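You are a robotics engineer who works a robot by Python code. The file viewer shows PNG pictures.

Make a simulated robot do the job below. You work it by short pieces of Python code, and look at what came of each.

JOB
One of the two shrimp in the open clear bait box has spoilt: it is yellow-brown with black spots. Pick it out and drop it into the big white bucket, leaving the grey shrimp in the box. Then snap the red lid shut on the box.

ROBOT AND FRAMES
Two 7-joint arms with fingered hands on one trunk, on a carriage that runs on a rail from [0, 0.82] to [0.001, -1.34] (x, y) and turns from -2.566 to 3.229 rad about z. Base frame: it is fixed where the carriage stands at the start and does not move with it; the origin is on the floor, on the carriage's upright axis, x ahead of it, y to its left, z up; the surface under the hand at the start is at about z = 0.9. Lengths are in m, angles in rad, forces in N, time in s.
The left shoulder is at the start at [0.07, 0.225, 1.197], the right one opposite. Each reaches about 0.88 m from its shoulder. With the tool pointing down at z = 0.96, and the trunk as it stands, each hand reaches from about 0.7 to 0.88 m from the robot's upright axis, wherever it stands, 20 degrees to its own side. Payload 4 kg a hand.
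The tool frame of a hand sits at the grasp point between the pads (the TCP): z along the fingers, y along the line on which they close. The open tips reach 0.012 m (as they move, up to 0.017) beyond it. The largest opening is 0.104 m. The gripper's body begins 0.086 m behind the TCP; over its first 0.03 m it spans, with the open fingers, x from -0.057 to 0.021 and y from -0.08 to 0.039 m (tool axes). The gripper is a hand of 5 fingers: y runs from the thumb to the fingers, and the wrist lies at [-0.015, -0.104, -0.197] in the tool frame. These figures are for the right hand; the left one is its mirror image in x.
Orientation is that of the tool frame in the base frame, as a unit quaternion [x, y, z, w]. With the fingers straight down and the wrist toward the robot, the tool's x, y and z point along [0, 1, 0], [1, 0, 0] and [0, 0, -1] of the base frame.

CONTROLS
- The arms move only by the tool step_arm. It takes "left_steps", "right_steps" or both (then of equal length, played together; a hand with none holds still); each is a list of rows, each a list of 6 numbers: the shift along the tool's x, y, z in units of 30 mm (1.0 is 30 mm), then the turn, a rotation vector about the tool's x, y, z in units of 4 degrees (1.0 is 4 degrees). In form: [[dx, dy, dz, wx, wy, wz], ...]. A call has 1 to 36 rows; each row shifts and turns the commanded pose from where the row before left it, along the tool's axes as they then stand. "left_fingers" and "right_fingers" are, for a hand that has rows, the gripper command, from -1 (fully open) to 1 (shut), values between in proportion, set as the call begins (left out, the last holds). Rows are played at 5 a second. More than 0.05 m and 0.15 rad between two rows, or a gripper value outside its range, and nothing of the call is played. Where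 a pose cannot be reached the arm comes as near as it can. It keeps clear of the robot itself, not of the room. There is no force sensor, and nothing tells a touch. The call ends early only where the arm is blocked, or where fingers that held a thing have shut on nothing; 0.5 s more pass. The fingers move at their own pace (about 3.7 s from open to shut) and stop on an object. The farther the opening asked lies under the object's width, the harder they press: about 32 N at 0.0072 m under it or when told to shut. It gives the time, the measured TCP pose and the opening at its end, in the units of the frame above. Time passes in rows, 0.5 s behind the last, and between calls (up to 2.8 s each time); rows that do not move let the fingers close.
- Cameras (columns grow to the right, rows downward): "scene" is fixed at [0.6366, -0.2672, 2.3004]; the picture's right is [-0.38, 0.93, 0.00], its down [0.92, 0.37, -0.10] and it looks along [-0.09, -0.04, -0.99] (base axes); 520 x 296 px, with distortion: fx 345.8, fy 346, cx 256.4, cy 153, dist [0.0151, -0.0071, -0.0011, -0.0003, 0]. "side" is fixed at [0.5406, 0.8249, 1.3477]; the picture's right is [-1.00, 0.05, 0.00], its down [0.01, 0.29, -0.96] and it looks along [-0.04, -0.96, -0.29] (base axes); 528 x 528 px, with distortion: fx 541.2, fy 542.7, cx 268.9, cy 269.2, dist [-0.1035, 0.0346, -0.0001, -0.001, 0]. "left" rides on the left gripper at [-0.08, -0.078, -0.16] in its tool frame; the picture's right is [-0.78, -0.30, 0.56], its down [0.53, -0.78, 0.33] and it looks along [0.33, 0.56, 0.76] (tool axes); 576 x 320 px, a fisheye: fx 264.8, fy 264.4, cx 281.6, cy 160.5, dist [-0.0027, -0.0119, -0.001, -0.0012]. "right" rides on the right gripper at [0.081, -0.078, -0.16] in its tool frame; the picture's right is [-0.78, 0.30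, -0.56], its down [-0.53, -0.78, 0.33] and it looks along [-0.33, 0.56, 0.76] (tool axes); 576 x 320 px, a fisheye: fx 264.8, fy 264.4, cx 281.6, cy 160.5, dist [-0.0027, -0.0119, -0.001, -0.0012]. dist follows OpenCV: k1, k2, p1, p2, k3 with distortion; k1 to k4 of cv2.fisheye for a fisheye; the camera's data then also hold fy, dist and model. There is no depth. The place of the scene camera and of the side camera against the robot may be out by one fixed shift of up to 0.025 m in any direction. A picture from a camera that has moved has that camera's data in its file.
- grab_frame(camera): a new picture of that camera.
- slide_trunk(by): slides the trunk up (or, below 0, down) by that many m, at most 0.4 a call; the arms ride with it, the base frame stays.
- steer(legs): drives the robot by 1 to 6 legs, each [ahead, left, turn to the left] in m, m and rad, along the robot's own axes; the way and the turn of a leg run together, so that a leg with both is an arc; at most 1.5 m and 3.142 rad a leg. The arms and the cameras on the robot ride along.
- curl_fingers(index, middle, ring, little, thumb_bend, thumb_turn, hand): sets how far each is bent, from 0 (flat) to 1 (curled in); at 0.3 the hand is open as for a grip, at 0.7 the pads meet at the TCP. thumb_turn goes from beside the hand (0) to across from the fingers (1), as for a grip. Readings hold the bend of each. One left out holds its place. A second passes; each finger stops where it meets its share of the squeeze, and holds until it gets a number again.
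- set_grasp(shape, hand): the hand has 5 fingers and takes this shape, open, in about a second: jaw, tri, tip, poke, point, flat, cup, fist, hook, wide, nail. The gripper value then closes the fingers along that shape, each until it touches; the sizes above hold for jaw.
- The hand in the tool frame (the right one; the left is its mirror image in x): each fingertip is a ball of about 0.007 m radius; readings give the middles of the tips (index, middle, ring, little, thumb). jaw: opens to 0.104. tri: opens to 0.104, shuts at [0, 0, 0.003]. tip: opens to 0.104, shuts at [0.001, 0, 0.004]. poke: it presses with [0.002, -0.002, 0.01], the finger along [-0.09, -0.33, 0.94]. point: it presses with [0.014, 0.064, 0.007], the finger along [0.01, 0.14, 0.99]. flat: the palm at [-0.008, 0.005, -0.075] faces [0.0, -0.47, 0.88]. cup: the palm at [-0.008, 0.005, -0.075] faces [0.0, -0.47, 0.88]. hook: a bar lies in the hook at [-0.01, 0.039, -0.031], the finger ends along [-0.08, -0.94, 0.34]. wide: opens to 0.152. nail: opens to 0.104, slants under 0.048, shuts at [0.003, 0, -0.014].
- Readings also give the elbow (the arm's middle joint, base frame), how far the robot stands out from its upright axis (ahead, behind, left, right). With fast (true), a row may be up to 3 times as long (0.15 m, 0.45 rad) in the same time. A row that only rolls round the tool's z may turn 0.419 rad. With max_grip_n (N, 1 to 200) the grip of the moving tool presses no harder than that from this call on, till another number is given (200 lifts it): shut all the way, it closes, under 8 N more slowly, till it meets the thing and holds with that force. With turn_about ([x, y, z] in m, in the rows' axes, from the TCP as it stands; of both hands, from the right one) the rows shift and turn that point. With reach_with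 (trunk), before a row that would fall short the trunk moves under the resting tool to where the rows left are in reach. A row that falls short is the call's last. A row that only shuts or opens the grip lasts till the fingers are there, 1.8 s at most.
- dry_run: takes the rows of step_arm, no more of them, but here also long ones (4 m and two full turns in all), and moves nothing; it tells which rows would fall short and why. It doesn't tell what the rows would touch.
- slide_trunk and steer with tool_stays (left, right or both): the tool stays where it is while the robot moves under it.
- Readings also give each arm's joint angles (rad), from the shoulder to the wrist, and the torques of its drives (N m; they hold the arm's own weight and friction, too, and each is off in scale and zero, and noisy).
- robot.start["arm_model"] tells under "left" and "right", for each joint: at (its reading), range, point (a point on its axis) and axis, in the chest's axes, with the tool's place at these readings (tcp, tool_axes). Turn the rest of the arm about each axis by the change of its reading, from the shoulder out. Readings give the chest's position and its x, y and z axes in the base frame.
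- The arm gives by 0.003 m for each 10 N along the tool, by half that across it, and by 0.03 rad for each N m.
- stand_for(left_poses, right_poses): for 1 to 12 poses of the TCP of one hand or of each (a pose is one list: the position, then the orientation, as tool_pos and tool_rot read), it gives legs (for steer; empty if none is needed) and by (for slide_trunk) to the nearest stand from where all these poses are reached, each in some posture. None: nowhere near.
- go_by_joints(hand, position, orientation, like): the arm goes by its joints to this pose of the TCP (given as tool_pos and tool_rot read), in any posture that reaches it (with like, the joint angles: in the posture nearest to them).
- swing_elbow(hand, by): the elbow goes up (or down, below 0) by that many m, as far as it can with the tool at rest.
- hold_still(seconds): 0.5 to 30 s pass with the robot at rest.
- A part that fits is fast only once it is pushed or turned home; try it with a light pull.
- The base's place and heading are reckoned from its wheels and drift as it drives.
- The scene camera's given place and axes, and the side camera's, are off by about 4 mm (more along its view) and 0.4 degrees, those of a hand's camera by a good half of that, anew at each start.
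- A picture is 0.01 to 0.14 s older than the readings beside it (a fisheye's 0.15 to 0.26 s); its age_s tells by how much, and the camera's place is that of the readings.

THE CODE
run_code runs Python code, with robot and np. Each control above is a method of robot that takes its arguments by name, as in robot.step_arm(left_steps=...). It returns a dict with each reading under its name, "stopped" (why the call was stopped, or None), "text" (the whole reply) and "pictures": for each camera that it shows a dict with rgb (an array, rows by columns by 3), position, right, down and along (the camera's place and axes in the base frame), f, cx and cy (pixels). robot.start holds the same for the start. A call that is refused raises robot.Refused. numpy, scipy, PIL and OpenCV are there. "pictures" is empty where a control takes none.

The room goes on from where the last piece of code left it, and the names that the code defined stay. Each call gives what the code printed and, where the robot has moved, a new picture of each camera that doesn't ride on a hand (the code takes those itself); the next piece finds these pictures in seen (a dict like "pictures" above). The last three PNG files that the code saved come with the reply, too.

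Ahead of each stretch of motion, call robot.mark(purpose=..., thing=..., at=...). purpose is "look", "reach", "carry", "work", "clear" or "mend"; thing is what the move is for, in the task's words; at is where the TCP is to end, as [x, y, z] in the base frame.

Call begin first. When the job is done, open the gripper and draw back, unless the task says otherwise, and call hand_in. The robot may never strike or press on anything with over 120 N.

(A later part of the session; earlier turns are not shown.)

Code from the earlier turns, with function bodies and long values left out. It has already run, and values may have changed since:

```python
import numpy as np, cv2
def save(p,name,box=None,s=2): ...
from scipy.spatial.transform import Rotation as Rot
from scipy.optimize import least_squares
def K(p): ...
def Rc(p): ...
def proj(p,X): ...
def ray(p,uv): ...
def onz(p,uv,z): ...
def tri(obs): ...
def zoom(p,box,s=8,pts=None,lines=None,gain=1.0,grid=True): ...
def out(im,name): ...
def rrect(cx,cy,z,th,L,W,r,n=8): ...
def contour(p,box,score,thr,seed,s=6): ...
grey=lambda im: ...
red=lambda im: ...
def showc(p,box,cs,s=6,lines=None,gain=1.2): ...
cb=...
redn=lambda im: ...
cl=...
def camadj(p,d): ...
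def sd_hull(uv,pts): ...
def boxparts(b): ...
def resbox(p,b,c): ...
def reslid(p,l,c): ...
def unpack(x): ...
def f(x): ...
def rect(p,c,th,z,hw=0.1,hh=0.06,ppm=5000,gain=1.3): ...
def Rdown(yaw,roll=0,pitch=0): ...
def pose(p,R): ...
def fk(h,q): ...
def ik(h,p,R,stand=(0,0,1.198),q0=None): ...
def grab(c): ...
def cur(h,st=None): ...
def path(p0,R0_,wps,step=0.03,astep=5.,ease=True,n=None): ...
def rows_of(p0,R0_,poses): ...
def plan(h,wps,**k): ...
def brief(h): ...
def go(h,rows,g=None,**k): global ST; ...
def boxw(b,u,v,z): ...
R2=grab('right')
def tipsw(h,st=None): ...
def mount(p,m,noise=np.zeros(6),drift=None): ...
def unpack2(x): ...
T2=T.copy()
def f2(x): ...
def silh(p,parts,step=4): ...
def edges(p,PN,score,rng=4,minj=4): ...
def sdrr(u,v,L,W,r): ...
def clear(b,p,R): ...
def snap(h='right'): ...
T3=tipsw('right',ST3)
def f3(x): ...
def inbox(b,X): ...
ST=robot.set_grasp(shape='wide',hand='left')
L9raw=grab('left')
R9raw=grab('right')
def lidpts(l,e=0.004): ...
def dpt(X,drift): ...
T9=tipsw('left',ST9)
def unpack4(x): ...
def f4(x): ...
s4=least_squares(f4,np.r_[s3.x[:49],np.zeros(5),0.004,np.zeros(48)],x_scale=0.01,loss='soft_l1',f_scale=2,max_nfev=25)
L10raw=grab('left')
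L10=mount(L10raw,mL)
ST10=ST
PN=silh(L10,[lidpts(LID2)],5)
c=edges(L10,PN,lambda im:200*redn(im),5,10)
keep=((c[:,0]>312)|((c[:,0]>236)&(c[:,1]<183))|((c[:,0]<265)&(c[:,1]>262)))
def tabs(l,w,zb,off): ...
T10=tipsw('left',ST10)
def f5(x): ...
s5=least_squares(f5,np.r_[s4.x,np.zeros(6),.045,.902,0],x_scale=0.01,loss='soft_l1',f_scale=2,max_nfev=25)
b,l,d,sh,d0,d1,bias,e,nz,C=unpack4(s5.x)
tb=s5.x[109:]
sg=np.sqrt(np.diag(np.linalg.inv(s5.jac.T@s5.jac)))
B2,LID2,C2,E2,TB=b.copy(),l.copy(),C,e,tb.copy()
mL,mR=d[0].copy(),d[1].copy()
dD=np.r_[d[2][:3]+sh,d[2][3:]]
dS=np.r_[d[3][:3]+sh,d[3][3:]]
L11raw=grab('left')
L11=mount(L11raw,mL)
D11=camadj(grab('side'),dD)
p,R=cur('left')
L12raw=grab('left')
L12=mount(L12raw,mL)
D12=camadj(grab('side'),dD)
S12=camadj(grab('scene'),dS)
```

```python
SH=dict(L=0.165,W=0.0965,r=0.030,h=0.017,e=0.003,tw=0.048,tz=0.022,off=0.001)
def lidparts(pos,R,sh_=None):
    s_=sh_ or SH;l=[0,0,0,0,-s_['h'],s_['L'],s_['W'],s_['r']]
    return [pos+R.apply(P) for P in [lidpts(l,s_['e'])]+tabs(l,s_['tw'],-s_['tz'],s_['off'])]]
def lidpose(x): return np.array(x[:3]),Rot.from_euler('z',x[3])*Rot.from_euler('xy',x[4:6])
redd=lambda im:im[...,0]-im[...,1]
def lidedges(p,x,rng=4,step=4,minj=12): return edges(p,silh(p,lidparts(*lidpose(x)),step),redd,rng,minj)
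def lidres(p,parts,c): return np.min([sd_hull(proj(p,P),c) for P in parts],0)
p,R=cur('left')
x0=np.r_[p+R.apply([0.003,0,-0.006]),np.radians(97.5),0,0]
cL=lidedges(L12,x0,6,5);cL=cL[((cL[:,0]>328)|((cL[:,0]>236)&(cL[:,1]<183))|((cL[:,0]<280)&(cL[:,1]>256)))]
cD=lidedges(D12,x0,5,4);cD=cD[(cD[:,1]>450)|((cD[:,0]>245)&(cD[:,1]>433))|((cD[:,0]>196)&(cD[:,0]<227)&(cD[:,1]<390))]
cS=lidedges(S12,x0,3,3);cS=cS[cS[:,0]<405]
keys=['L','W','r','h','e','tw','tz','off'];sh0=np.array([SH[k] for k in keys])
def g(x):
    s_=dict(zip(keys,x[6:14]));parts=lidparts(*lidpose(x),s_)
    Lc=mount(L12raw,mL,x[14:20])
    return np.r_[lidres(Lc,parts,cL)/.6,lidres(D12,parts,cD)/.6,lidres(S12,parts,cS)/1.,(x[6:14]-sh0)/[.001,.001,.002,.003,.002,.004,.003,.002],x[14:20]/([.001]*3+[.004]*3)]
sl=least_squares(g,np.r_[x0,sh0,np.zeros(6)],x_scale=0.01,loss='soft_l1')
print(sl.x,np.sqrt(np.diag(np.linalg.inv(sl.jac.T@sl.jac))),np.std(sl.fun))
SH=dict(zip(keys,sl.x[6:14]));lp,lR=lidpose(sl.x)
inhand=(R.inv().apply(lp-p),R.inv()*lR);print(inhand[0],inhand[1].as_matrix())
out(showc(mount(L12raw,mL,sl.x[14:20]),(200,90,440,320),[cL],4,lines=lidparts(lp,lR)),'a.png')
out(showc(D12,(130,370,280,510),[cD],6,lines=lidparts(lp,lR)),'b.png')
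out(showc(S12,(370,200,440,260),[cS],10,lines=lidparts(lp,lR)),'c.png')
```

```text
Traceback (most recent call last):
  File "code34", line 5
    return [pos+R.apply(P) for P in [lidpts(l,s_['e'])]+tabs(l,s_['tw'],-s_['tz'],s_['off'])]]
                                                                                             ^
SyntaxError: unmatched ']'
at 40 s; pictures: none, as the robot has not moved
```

```python
SH=dict(L=0.165,W=0.0965,r=0.030,h=0.017,e=0.003,tw=0.048,tz=0.022,off=0.001)
def lidparts(pos,R,sh_=None):
    s_=sh_ or SH;l=[0,0,0,0,-s_['h'],s_['L'],s_['W'],s_['r']]
    return [pos+R.apply(P) for P in [lidpts(l,s_['e'])]+tabs(l,s_['tw'],-s_['tz'],s_['off'])]
def lidpose(x): return np.array(x[:3]),Rot.from_euler('z',x[3])*Rot.from_euler('xy',x[4:6])
redd=lambda im:im[...,0]-im[...,1]
def lidedges(p,x,rng=4,step=4,minj=12): return edges(p,silh(p,lidparts(*lidpose(x)),step),redd,rng,minj)
def lidres(p,parts,c): return np.min([sd_hull(proj(p,P),c) for P in parts],0)
p,R=cur('left')
x0=np.r_[p+R.apply([0.003,0,-0.006]),np.radians(97.5),0,0]
cL=lidedges(L12,x0,6,5);cL=cL[((cL[:,0]>328)|((cL[:,0]>236)&(cL[:,1]<183))|((cL[:,0]<280)&(cL[:,1]>256)))]
cD=lidedges(D12,x0,5,4);cD=cD[(cD[:,1]>450)|((cD[:,0]>245)&(cD[:,1]>433))|((cD[:,0]>196)&(cD[:,0]<227)&(cD[:,1]<390))]
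cS=lidedges(S12,x0,3,3);cS=cS[cS[:,0]<405]
keys=['L','W','r','h','e','tw','tz','off'];sh0=np.array([SH[k] for k in keys])
def g(x):
    s_=dict(zip(keys,x[6:14]));parts=lidparts(*lidpose(x),s_)
    Lc=mount(L12raw,mL,x[14:20])
    return np.r_[lidres(Lc,parts,cL)/.6,lidres(D12,parts,cD)/.6,lidres(S12,parts,cS)/1.,(x[6:14]-sh0)/[.001,.001,.002,.003,.002,.004,.003,.002],x[14:20]/([.001]*3+[.004]*3)]
sl=least_squares(g,np.r_[x0,sh0,np.zeros(6)],x_scale=0.01,loss='soft_l1')
print(sl.x,np.sqrt(np.diag(np.linalg.inv(sl.jac.T@sl.jac))),np.std(sl.fun))
SH=dict(zip(keys,sl.x[6:14]));lp,lR=lidpose(sl.x)
inhand=(R.inv().apply(lp-p),R.inv()*lR);print(inhand[0],inhand[1].as_matrix())
out(showc(mount(L12raw,mL,sl.x[14:20]),(200,90,440,320),[cL],4,lines=lidparts(lp,lR)),'a.png')
out(showc(D12,(130,370,280,510),[cD],6,lines=lidparts(lp,lR)),'b.png')
out(showc(S12,(370,200,440,260),[cS],10,lines=lidparts(lp,lR)),'c.png')
```

```text
[ 0.6038  0.3165  1.0053  1.6698 -0.0017  0.0418  0.1682  0.0971  0.0292
  0.018   0.0026  0.052   0.021   0.0002 -0.      0.0019 -0.      0.0016
 -0.0003 -0.001 ] [0.0003 0.001  0.0011 0.0047 0.015  0.0062 0.0014 0.0004 0.0008 0.0013
 0.0016 0.0013 0.0027 0.0004 0.0007 0.0013 0.0008 0.0042 0.0034 0.0036] 0.519924810456165
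[ 0.0073 -0.0022 -0.0076] [[ 0.9991  0.0042  0.0418]
 [ 0.0042 -1.     -0.0015]
 [ 0.0418  0.0017 -0.9991]]
at 40 s; pictures: a.png, b.png, c.png
```

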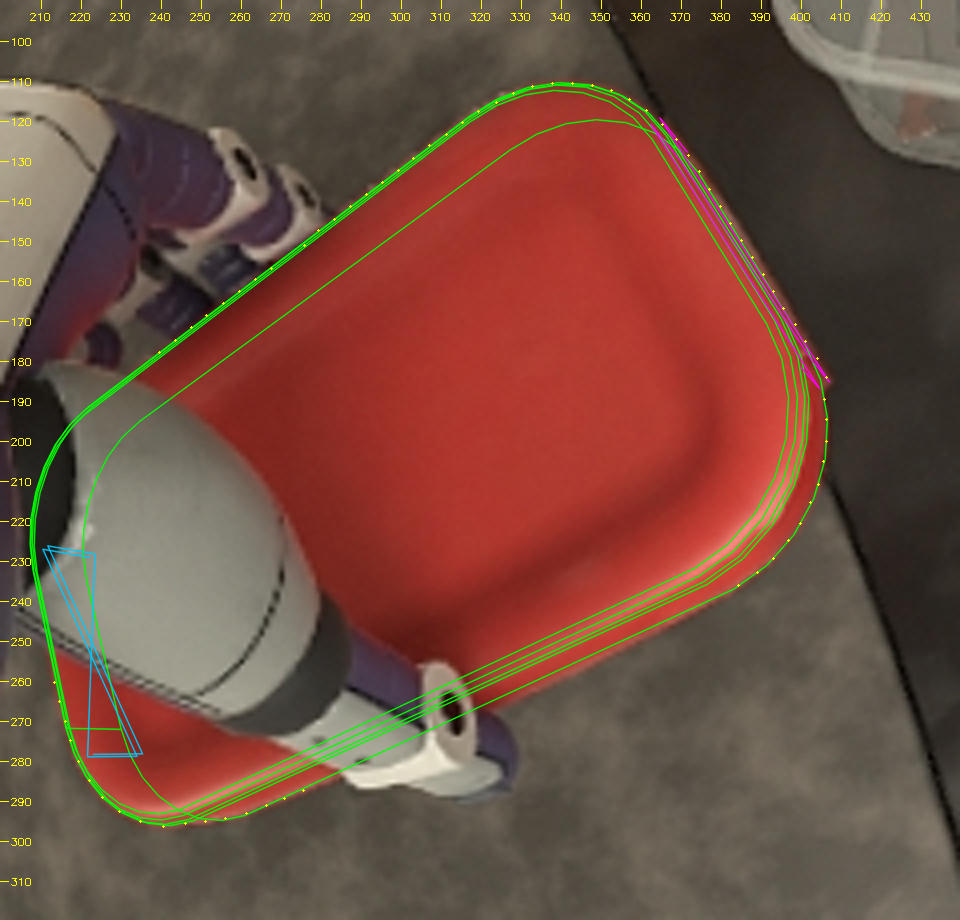

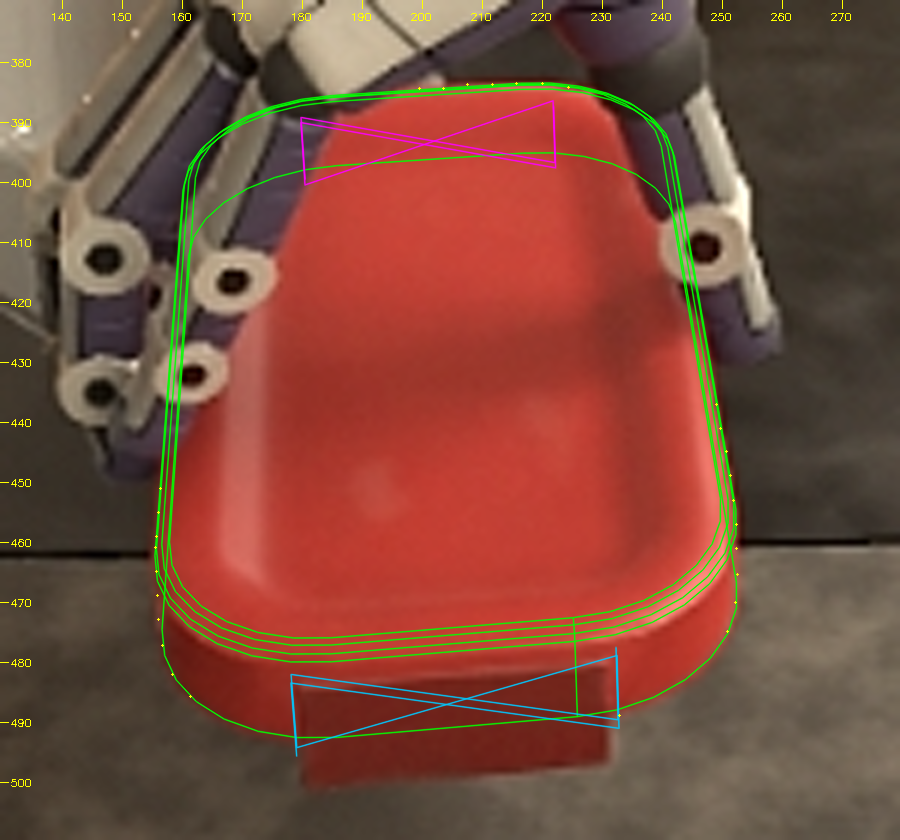

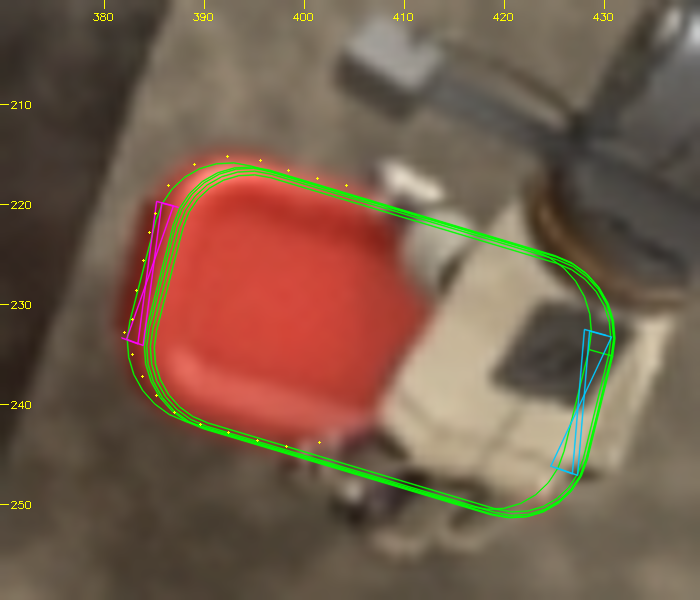

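```python
cD=np.vstack([cD,[(181,500.6),(193,499.8),(206,498.8),(219,497.8),(230.5,496.8),(180,497),(231.5,492),(172,491.5),(240,486.5)]])
def g2(x): return np.r_[g(x),x[4:6]/0.004]
sl=least_squares(g2,np.r_[x0,sh0+[0,0,0,0,0,0,.004,0],np.zeros(6)],x_scale=0.01,loss='soft_l1',f_scale=3)
print(sl.x,np.std(sl.fun))
SH=dict(zip(keys,sl.x[6:14]));lp,lR=lidpose(sl.x)
inhand=(R.inv().apply(lp-p),R.inv()*lR);print(inhand[0],inhand[1].as_matrix())
cL12,cD12,cS12=cL,cD,cS
def tool_for(lidp,lidR,ih):
    Rt=lidR*ih[1].inv();return lidp-Rt.apply(ih[0]),Rt
pt,Rt=tool_for(np.array([B2[0],B2[1],1.003]),Rot.from_euler('z',B2[2]+np.pi),inhand);print(pt,Rt.as_matrix())
rows=plan('left',[((p+pt)/2+[0,0,0.015],Rdown(27)),(pt,Rt)],step=0.02,astep=4)
t=robot.dry_run(left_steps=rows+[[0,0,.8,0,0,0]]*2)['text'];print(len(rows),t)
if t.startswith('every row'):
    go('left',rows)
    L13raw=grab('left');L13=mount(L13raw,mL);D13=camadj(grab('side'),dD);S13=camadj(grab('scene'),dS);ST13=ST
    p,R=cur('left');LP=lidparts(p+R.apply(inhand[0]),R*inhand[1])
    out(zoom(L13,(200,90,440,320),4,lines=[*boxparts(B2)],gain=1.4),'a.png')
    out(zoom(D13,(75,300,235,450),7,lines=LP,gain=1.3),'b.png')
    out(zoom(S13,(310,195,400,275),10,lines=LP,gain=1.3),'c.png')
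```

```text
[ 0.6043  0.3147  1.0047  1.6754 -0.001   0.025   0.1678  0.097   0.0287
  0.0204  0.001   0.0503  0.0297  0.0006 -0.0004 -0.0003  0.001   0.0036
  0.0004 -0.0025] 0.8562894690868982
[ 0.0055 -0.002  -0.007 ] [[ 0.9997 -0.0014  0.025 ]
 [-0.0014 -1.     -0.001 ]
 [ 0.025   0.001  -0.9997]]
[0.702  0.1243 0.9959] [[-0.7429  0.6692 -0.0192]
 [ 0.669   0.7431  0.016 ]
 [ 0.025  -0.001  -0.9997]]
13 every row is in reach
left fingertips at the last pose, as now bent (base frame): [[0.741, 0.161, 0.945], [0.727, 0.172, 0.945], [0.715, 0.182, 0.949], [0.7, 0.189, 0.965], [0.663, 0.083, 0.946]]
left t 43.2 stopped None pos [0.7019 0.1245 0.9979] yaw 48.2 z [-0.0132  0.0158 -0.9998] w 0.0944 
 tips [[-0.0055, 0.0529, 0.0038], [0.011, 0.0527, 0.0047], [0.028, 0.0533, 0.0005], [0.0431, 0.0478, -0.0149], [0.0006, -0.0574, 0.0017]] bend [0.34, 0.35, 0.35, 0.39, 0.32, 0.98] 
 q [1.445, 0.628, -1.361, 1.276, -2.354, 1.606, -1.719] tq [23.04, 2.28, 7.8, 0.12, -0.69, 0.05, 0.01] elbow [0.3571, 0.2261, 1.1686] chest [-0.0003, -0.1828, 1.1987]
at 43 s; pictures: scene, side, a.png, b.png, c.png
```

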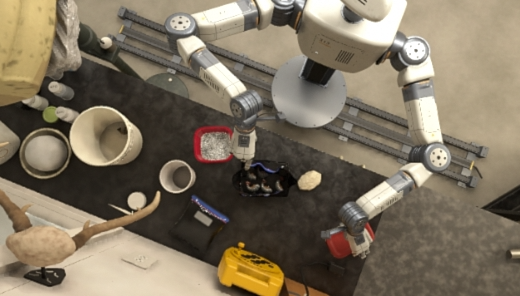

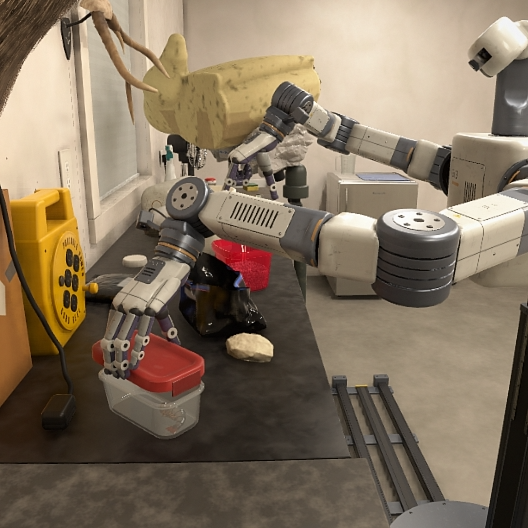

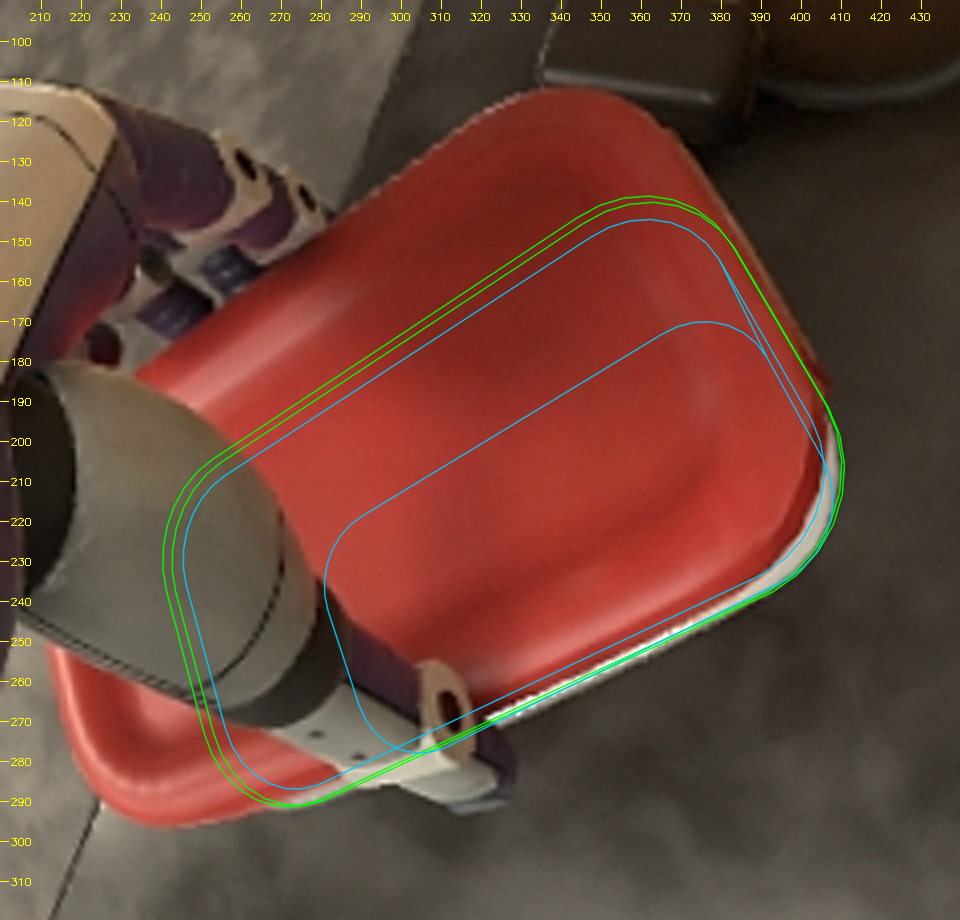

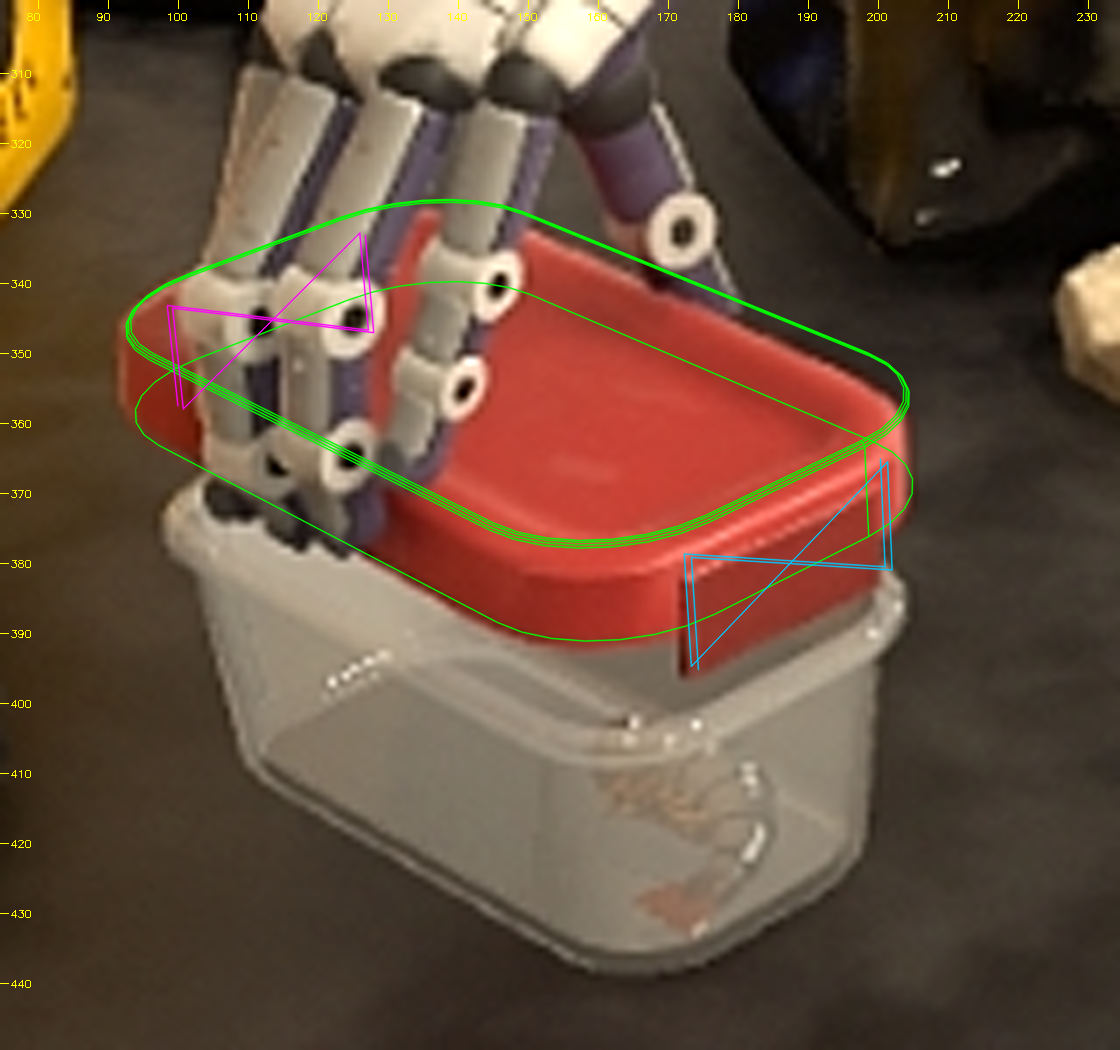

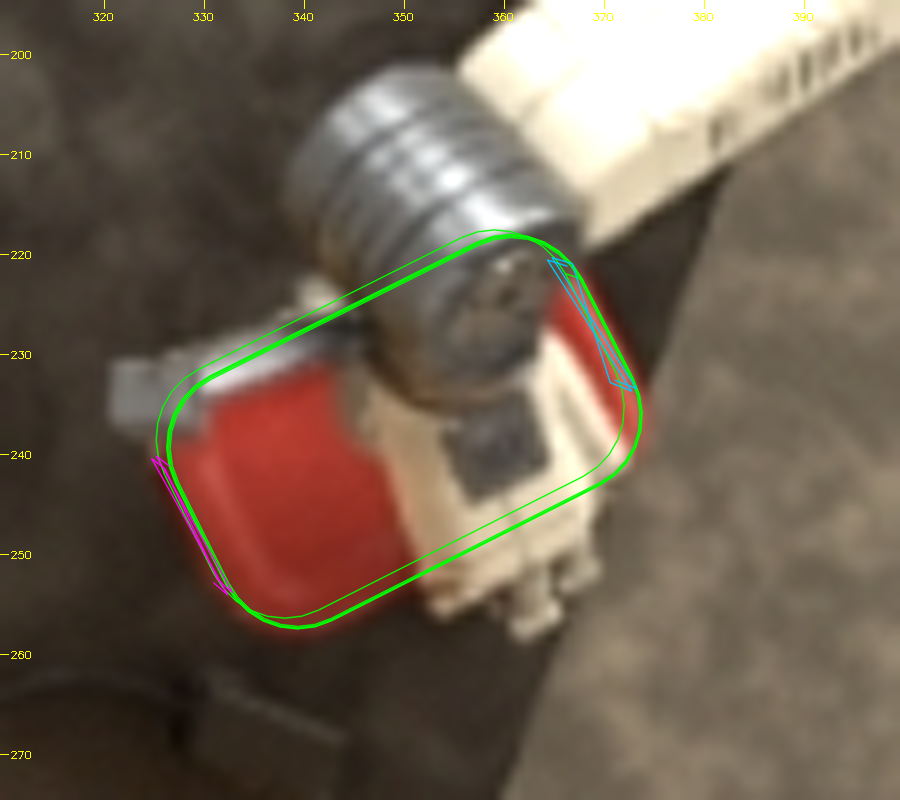

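```python
def xof(lp,lR):
    M=lR.as_matrix();yaw=np.arctan2(M[1,0],M[0,0]);e=(Rot.from_euler('z',-yaw)*lR).as_euler('xyz');return np.r_[lp,yaw,e[0],e[1]]
p,R=cur('left');x13=xof(p+R.apply(inhand[0])+[0.001,0,-0.003],R*inhand[1])
cL=lidedges(L13,xof(p+R.apply(inhand[0]),R*inhand[1]),5,5,8);cL13=cL[((cL[:,0]>328)|((cL[:,0]>236)&(cL[:,1]<183))|((cL[:,0]<280)&(cL[:,1]>256)))]
cD=lidedges(D13,x13,4,3,10);cD13=cD[((cD[:,0]<98)|((cD[:,0]<102)&(cD[:,1]>355))|((cD[:,0]>131)&(cD[:,1]>346))|((cD[:,0]>151)&(cD[:,0]<162)))]
cS=lidedges(S13,x13,3,2,10);cS13=cS[((cS[:,0]<350)&(cS[:,1]>240))|((cS[:,0]>367)&(cS[:,1]<238)&(cS[:,1]>222))]
c=edges(L13,silh(L13,boxparts(B2),4),grey,4,8);cbL13=c[(c[:,0]>328)&(c[:,1]>199)]
# same edge finder for the lid on the bench
x_t=np.r_[LID2[0],LID2[1],LID2[3]-.001,LID2[2],0,0]
clt={}
for k in cl:
    c=lidedges(C2[k],x_t,3.5,4,10);dd=np.linalg.norm(c[:,None]-cl[k][None],axis=2).min(1);clt[k]=c[dd<3.2]
def un6(x):
    b,l,d,sh,d0,d1,bias,e,nz,C=unpack4(x)
    C['L10']=mount(L10raw,d[0],x[103:109]);C['L12']=mount(L12raw,d[0],x[112:118]);C['L13']=mount(L13raw,d[0],x[118:124])
    s_=dict(L=l[5],W=l[6],r=l[7],h=l[3]-l[4],e=e,tw=x[109],tz=l[3]-x[110],off=x[111])
    return b,l,d,sh,d0,d1,bias,e,nz,C,s_,x[124:130],x[130:136]
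def f6(x):
    b,l,d,sh,d0,d1,bias,e,nz,C,s_,xa,xb=un6(x);r=[]
    parts=lidparts(*lidpose([l[0],l[1],l[3],l[2],0,0]),s_);pa=lidparts(*lidpose(xa),s_);pb=lidparts(*lidpose(xb),s_)
    for k in cb: r.append((resbox(C[k],b,cb[k])-bias[0])/(0.9 if k in('R2','R3','D','L9') else 1.3))
    for k in clt: r.append((lidres(C[k],parts,clt[k])-bias[1])/(0.9 if k in('D','L9','L10') else 1.3))
    for k,P,c in[('L12',pa,cL12),('D',pa,cD12),('S',pa,cS12),('L13',pb,cL13),('D',pb,cD13),('S',pb,cS13)]: r.append((lidres(C[k],P,c)-bias[1])/0.7)
    r.append((resbox(C['L13'],b,cbL13)-bias[0])/0.7)
    sg=np.array([[.002]*3+[.004]*3]*2+[[.003]*3+[.005]*3]*2)
    r+= [(d/sg).ravel(),sh/0.012,d0[0]/[.002,.004,.003],d1[0]/[.002,.004,.003],(np.vstack([nz,x[103:109],x[112:118],x[118:124]])/([.001]*3+[.004]*3)).ravel(),bias/0.3,[(e-.004)/.002],[(x[110]-b[4])/.002]]
    r.append(((proj(mount(R2,d[1]),T2[[0,4]])-[(280.5,183.5),(263.5,232.5)])/1.0).ravel())
    r.append(((proj(C['D'],dpt(T2[[0,4]],d1))-[(124.6,342),(144.6,349)])/0.7).ravel())
    r.append(((proj(C['D'],dpt(T3[[0,4]],d1))-[(127.3,389.5),(156,390)])/0.7).ravel())
    r.append(((proj(mount(L9raw,d[0]),T9[[0,1,2,4]])-[(270.3,136),(255.7,147.5),(239.3,154.7),(319,293.5)])/1.0).ravel())
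    r.append(((proj(C['D'],T9[[2,4]])-[(141.3,464),(266.8,447)])/0.8).ravel())
    r.append(((proj(C['D'],T10[[2,4]])-[(149,508.5),(269.5,490)])/0.8).ravel())
    return np.concatenate(r)
xi=np.r_[s5.x,np.zeros(12),sl.x[:6],x13];xi[54]=.004;xi[110]=.9
s6=least_squares(f6,xi,x_scale=0.01,loss='soft_l1',f_scale=2,max_nfev=12)
b,l,d,sh,d0,d1,bias,e,nz,C,s_,xa,xb=un6(s6.x)
print(b,l,s_,bias,np.std(s6.fun));print(xa,xb);print(s6.x[103:124])
print('lid in box',inbox(b,xb[:3]),'dyaw',np.degrees(xb[3]-np.pi-b[2]),'tilt',np.degrees(xb[4:]))
cv=np.linalg.inv(s6.jac.T@s6.jac);print(np.sqrt(cv[130,130]+cv[0,0]-2*cv[0,130]),np.sqrt(cv[131,131]+cv[1,1]-2*cv[1,131]),np.sqrt(np.diag(cv))[133:136])
pb=lidparts(*lidpose(xb),s_)
out(showc(C['L13'],(200,90,440,320),[cL13,cbL13],4,lines=pb+[boxparts(b)[0]]),'a.png')
out(showc(dict(C['D'],rgb=D13['rgb']),(75,310,225,450),[cD13],7,lines=pb+[boxparts(b)[0]]),'b.png')
out(showc(dict(C['S'],rgb=S13['rgb']),(310,205,390,270),[cS13],10,lines=pb),'c.png')
```

```text
[ 0.6965  0.1265 -0.7273  0.9598  0.9015  0.1613  0.0908  0.0258  0.1428
  0.0721  0.0209] [0.5973 0.3303 1.5851 0.9263 0.9081 0.1694 0.0984 0.0309] {'L': np.float64(0.16944355621609644), 'W': np.float64(0.09836220157083828), 'r': np.float64(0.03090156872050802), 'h': np.float64(0.018193902221470992), 'e': np.float64(0.002981408212797185), 'tw': np.float64(0.05026940505314383), 'tz': np.float64(0.02772971018238357), 'off': np.float64(-0.00018297067074194033)} [-0.1493 -0.3415] 0.5381843375389789
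[0.6043 0.3163 1.005  1.669  0.0033 0.0484] [ 0.6976  0.1276  1.0026  2.4074 -0.0113  0.0263]
[ 0.0011 -0.0039  0.0036  0.0248  0.0018  0.0018  0.0503  0.8986 -0.0002
  0.0003  0.0017 -0.0004  0.     -0.0021 -0.0006 -0.0001 -0.0001 -0.0011
  0.0002 -0.0065 -0.0004]
lid in box [[0.0001 0.0016 1.0026]] dyaw -0.39438589089463694 tilt [-0.6452  1.5077]
0.00029611007167345773 0.00036473703483546764 [0.004  0.0063 0.0044]
at 43 s; pictures: a.png, b.png, c.png
```

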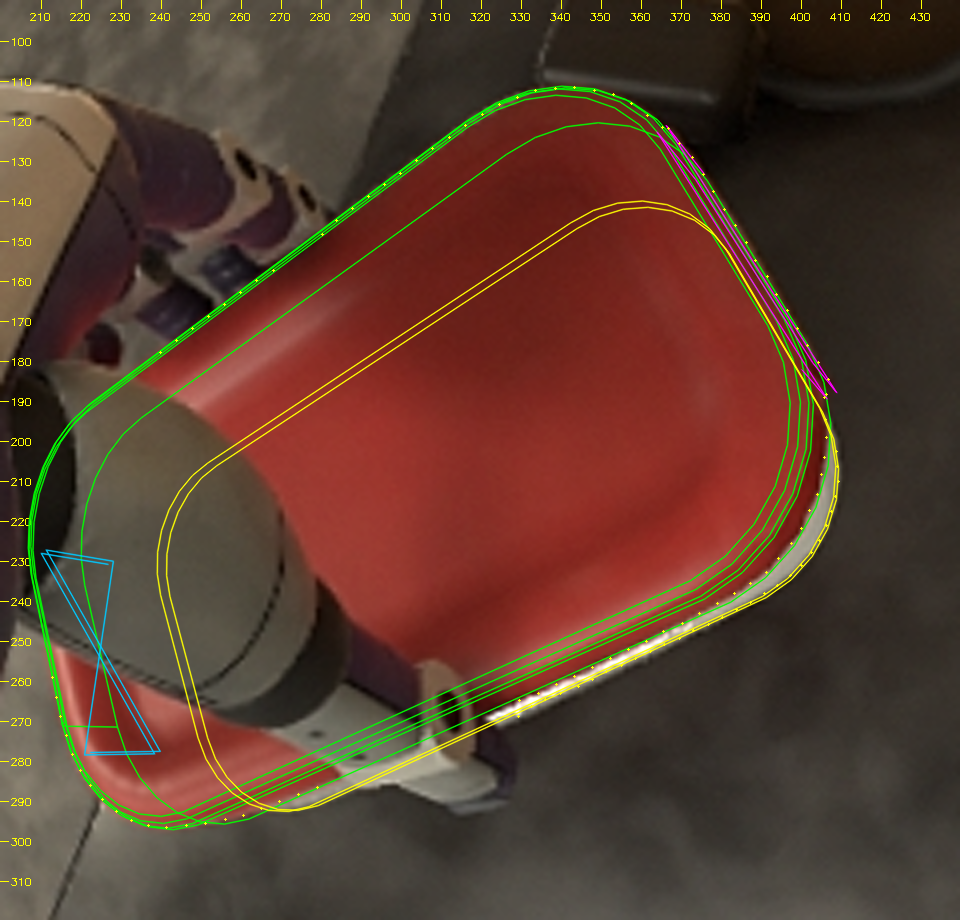

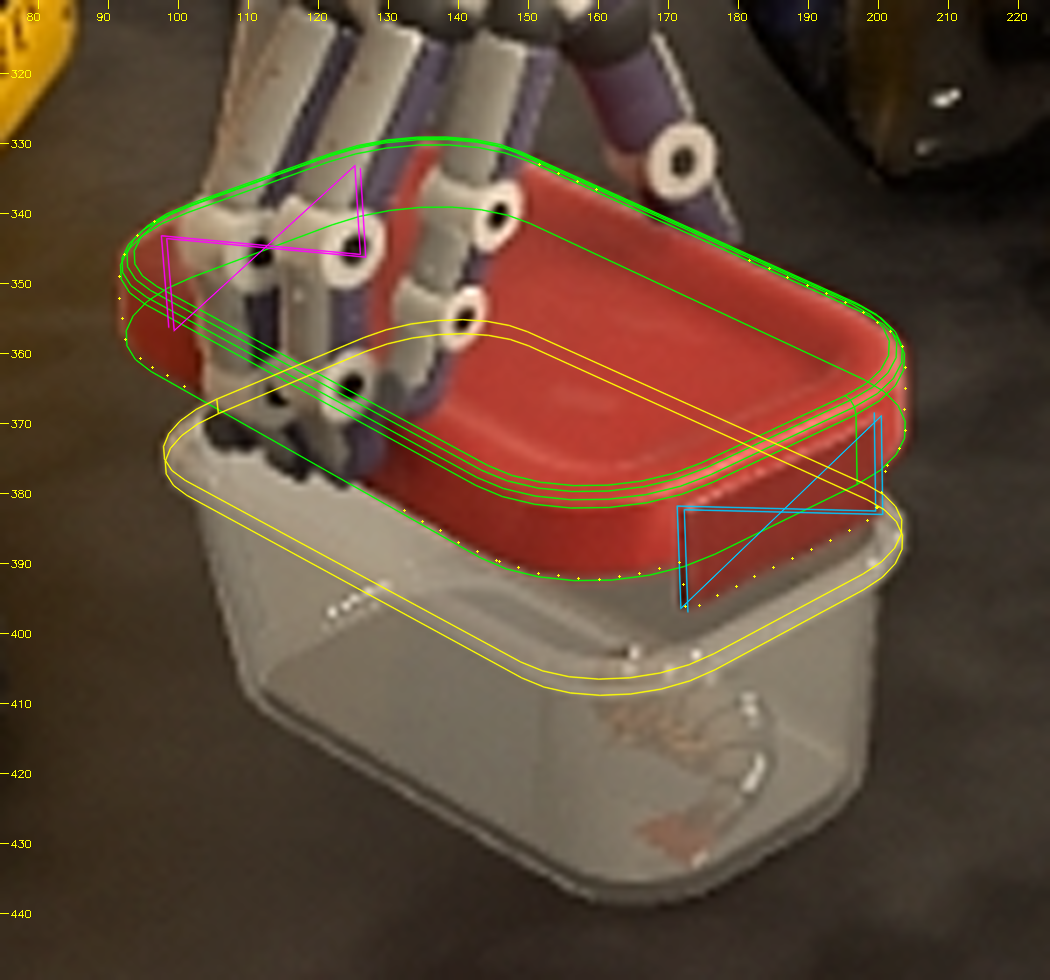

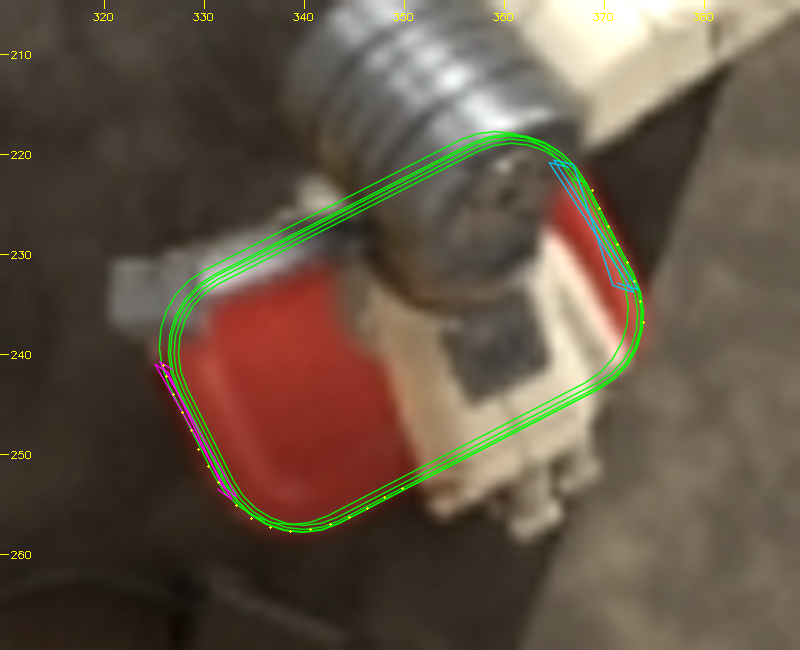

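```python
B3=b.copy();SH=dict(s_);mL,mR=d[0].copy(),d[1].copy();dD=np.r_[d[2][:3]+sh,d[2][3:]];dS=np.r_[d[3][:3]+sh,d[3][3:]];BIAS=bias.copy()
xb2=xb.copy();xb2[4]=-0.006
p,R=cur('left');lp,lR=lidpose(xb2);inhand=(R.inv().apply(lp-p),R.inv()*lR)
RB=Rot.from_euler('z',B3[2]+np.pi)
pt,Rt=tool_for(np.array([B3[0],B3[1],0.984]),RB,inhand);print(pt)
go('left',plan('left',[(pt+[0,0,0.008],Rt),(pt,Rt)],step=0.005,astep=1))
def measure(show=True):
    global Lc,Dc,Sc,Lraw
    Lraw=grab('left');Lc=mount(Lraw,mL);Dc=camadj(grab('side'),dD);Sc=camadj(grab('scene'),dS)
    p,R=cur('left');x=xof(p+R.apply(inhand[0]),R*inhand[1]);n=np.zeros(6)
    for it in range(2):
        cL=lidedges(mount(Lraw,mL,n),x,5,5,8);cL=cL[((cL[:,0]>328)|((cL[:,0]>236)&(cL[:,1]<183))|((cL[:,0]<280)&(cL[:,1]>256)))]
        yo=proj(Dc,x[:3])[0,1]-proj(Dc,xb[:3])[0,1]
        cD=lidedges(Dc,x,4,3,10);cD=cD[((cD[:,0]<98)|((cD[:,0]<102)&(cD[:,1]>355+yo))|((cD[:,0]>133)&(cD[:,1]>347+yo))|((cD[:,0]>153)&(cD[:,0]<162)))]
        cS=lidedges(Sc,x,3,2,10);cS=cS[((cS[:,0]<347)&(cS[:,1]>239))|((cS[:,0]>364)&(cS[:,1]<236)&(cS[:,1]>222))]
        def g(y):
            P=lidparts(*lidpose(y));return np.r_[(lidres(mount(Lraw,mL,y[6:]),P,cL)-BIAS[1])/.7,(lidres(Dc,P,cD)-BIAS[1])/.7,(lidres(Sc,P,cS)-BIAS[1])/.7,y[6:]/([.001]*3+[.004]*3)]
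        s=least_squares(g,np.r_[x,n],x_scale=.01,loss='soft_l1');x,n=s.x[:6],s.x[6:]
    print('lid in box',inbox(B3,x[:3]),'dyaw %.2f'%np.degrees(x[3]-np.pi-B3[2]),'tilt',np.degrees(x[4:]).round(2),'cam',n,'rms',np.std(s.fun).round(2))
    if show:
        P=lidparts(*lidpose(x))
        out(zoom(mount(Lraw,mL,n),(200,90,440,320),4,gain=1.5),'a.png')
        out(zoom(Dc,(75,320,225,450),8,gain=1.4,pts=rrect(*B3[:2],B3[4],B3[2],*B3[8:11],n=3)),'b.png')
    return x
x14=measure()
```

```text
[0.7007 0.1235 0.9791]
left t 44.6 stopped None pos [0.6997 0.1236 0.978 ] yaw 48.8 z [-0.0376  0.0248 -0.999 ] w 0.0969 
 tips [[-0.0064, 0.054, 0.0042], [0.0108, 0.0528, 0.0043], [0.0274, 0.0524, 0.0002], [0.0431, 0.0478, -0.0149], [0.0001, -0.058, 0.0021]] bend [0.33, 0.36, 0.36, 0.39, 0.32, 0.98] 
 q [1.422, 0.614, -1.377, 1.258, -2.358, 1.602, -1.71] tq [22.6, 2.36, 7.55, -0.1, -0.73, 0.18, 0.06] elbow [0.3542, 0.2214, 1.1584] chest [-0.0004, -0.1825, 1.1987]
lid in box [[-0.0016 -0.0012  0.9837]] dyaw 0.42 tilt [ 0.61 -1.67] cam [-0.      0.0009 -0.0015  0.0012 -0.0081  0.0062] rms 0.64
at 45 s; pictures: scene, side, a.png, b.png
```

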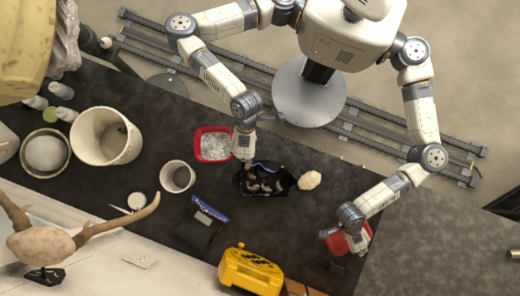

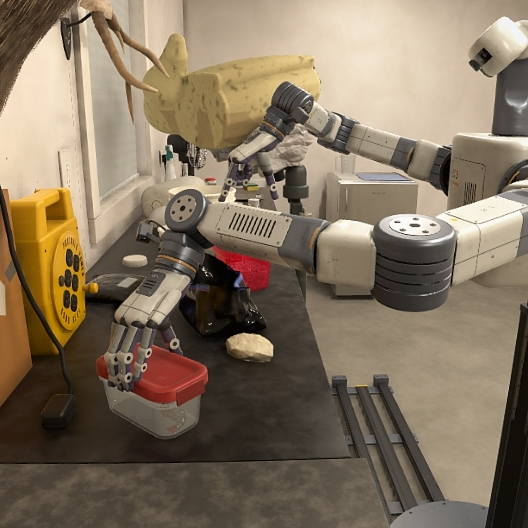

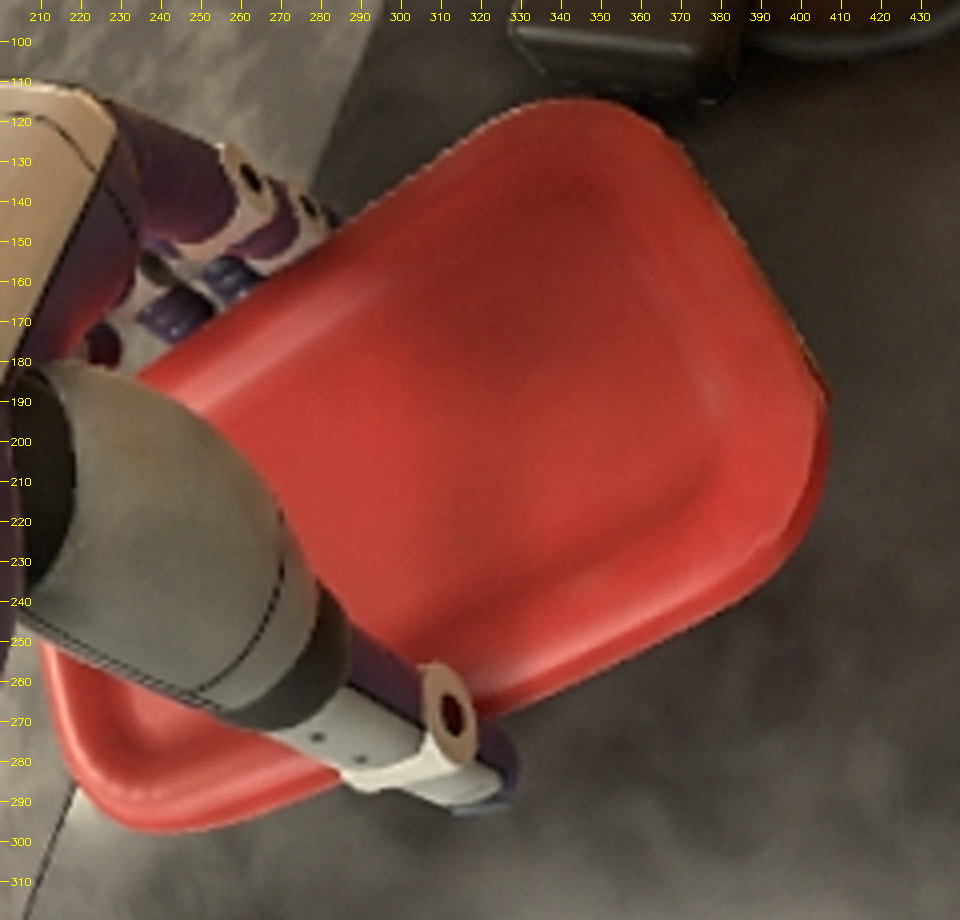

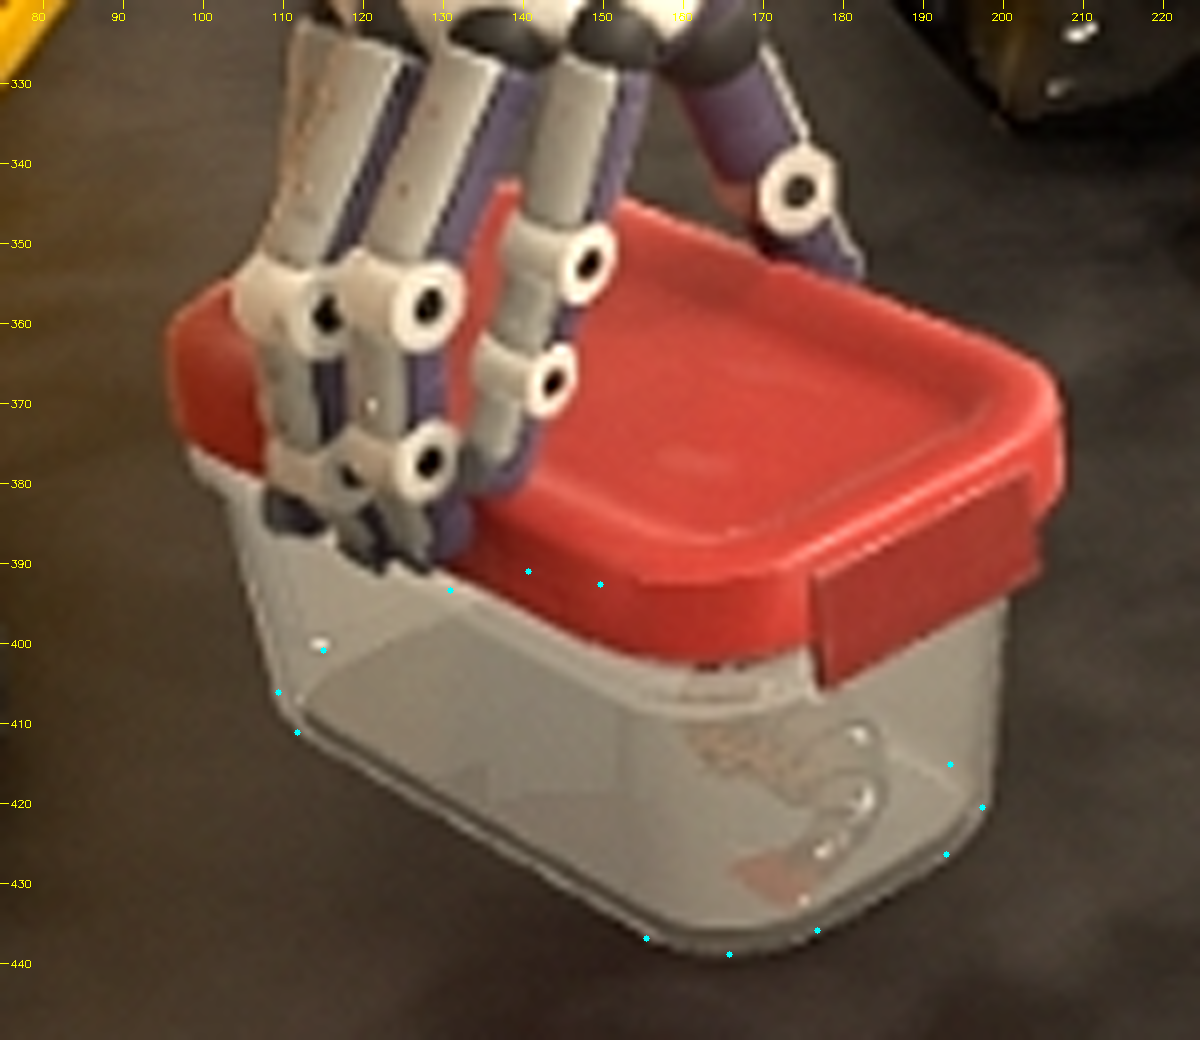

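```python
D14,L14raw,S14,ST14=Dc,Lraw,Sc,ST
def flow(a,b,box):
    A=cv2.cvtColor(np.ascontiguousarray(a['rgb']),cv2.COLOR_RGB2GRAY).astype(np.float32);Bm=cv2.cvtColor(np.ascontiguousarray(b['rgb']),cv2.COLOR_RGB2GRAY).astype(np.float32)
    W=np.array([[1,0,box[0]],[0,1,box[1]]],np.float32)
    cc,W=cv2.findTransformECC(A[box[1]:box[3],box[0]:box[2]].copy(),Bm,W,cv2.MOTION_TRANSLATION,(3,100,1e-5),None,1)
    return (W[:,2]-box[:2]).round(2),round(cc,3)
for bx in[(100,398,125,422),(150,425,185,443),(188,405,205,428)]: print(flow(D13,D14,bx))
Rn=grab('right');print(flow(R9raw,Rn,(62,12,85,32)),flow(R9raw,Rn,(115,12,140,32)))
out(np.vstack([zoom(D13,(85,360,215,445),8,gain=1.6),zoom(D14,(85,360,215,445),8,gain=1.6)]),'a.png')
out(np.vstack([zoom(R9raw,(50,0,155,35),11,gain=1.8),zoom(Rn,(50,0,155,35),11,gain=1.8)]),'b.png')
out(np.hstack([zoom(L13raw,(300,100,420,260),6,gain=1.8),zoom(L14raw,(300,100,420,260),6,gain=1.8)]),'c.png')
```

```text
(array([0.13, 0.1 ]), 0.99)
(array([0.22, 0.21]), 0.991)
(array([0.23, 0.17]), 0.996)
(array([-0.25,  0.13]), 0.996) (array([-0.19, -0.01]), 0.998)
at 45 s; pictures: a.png, b.png, c.png
```

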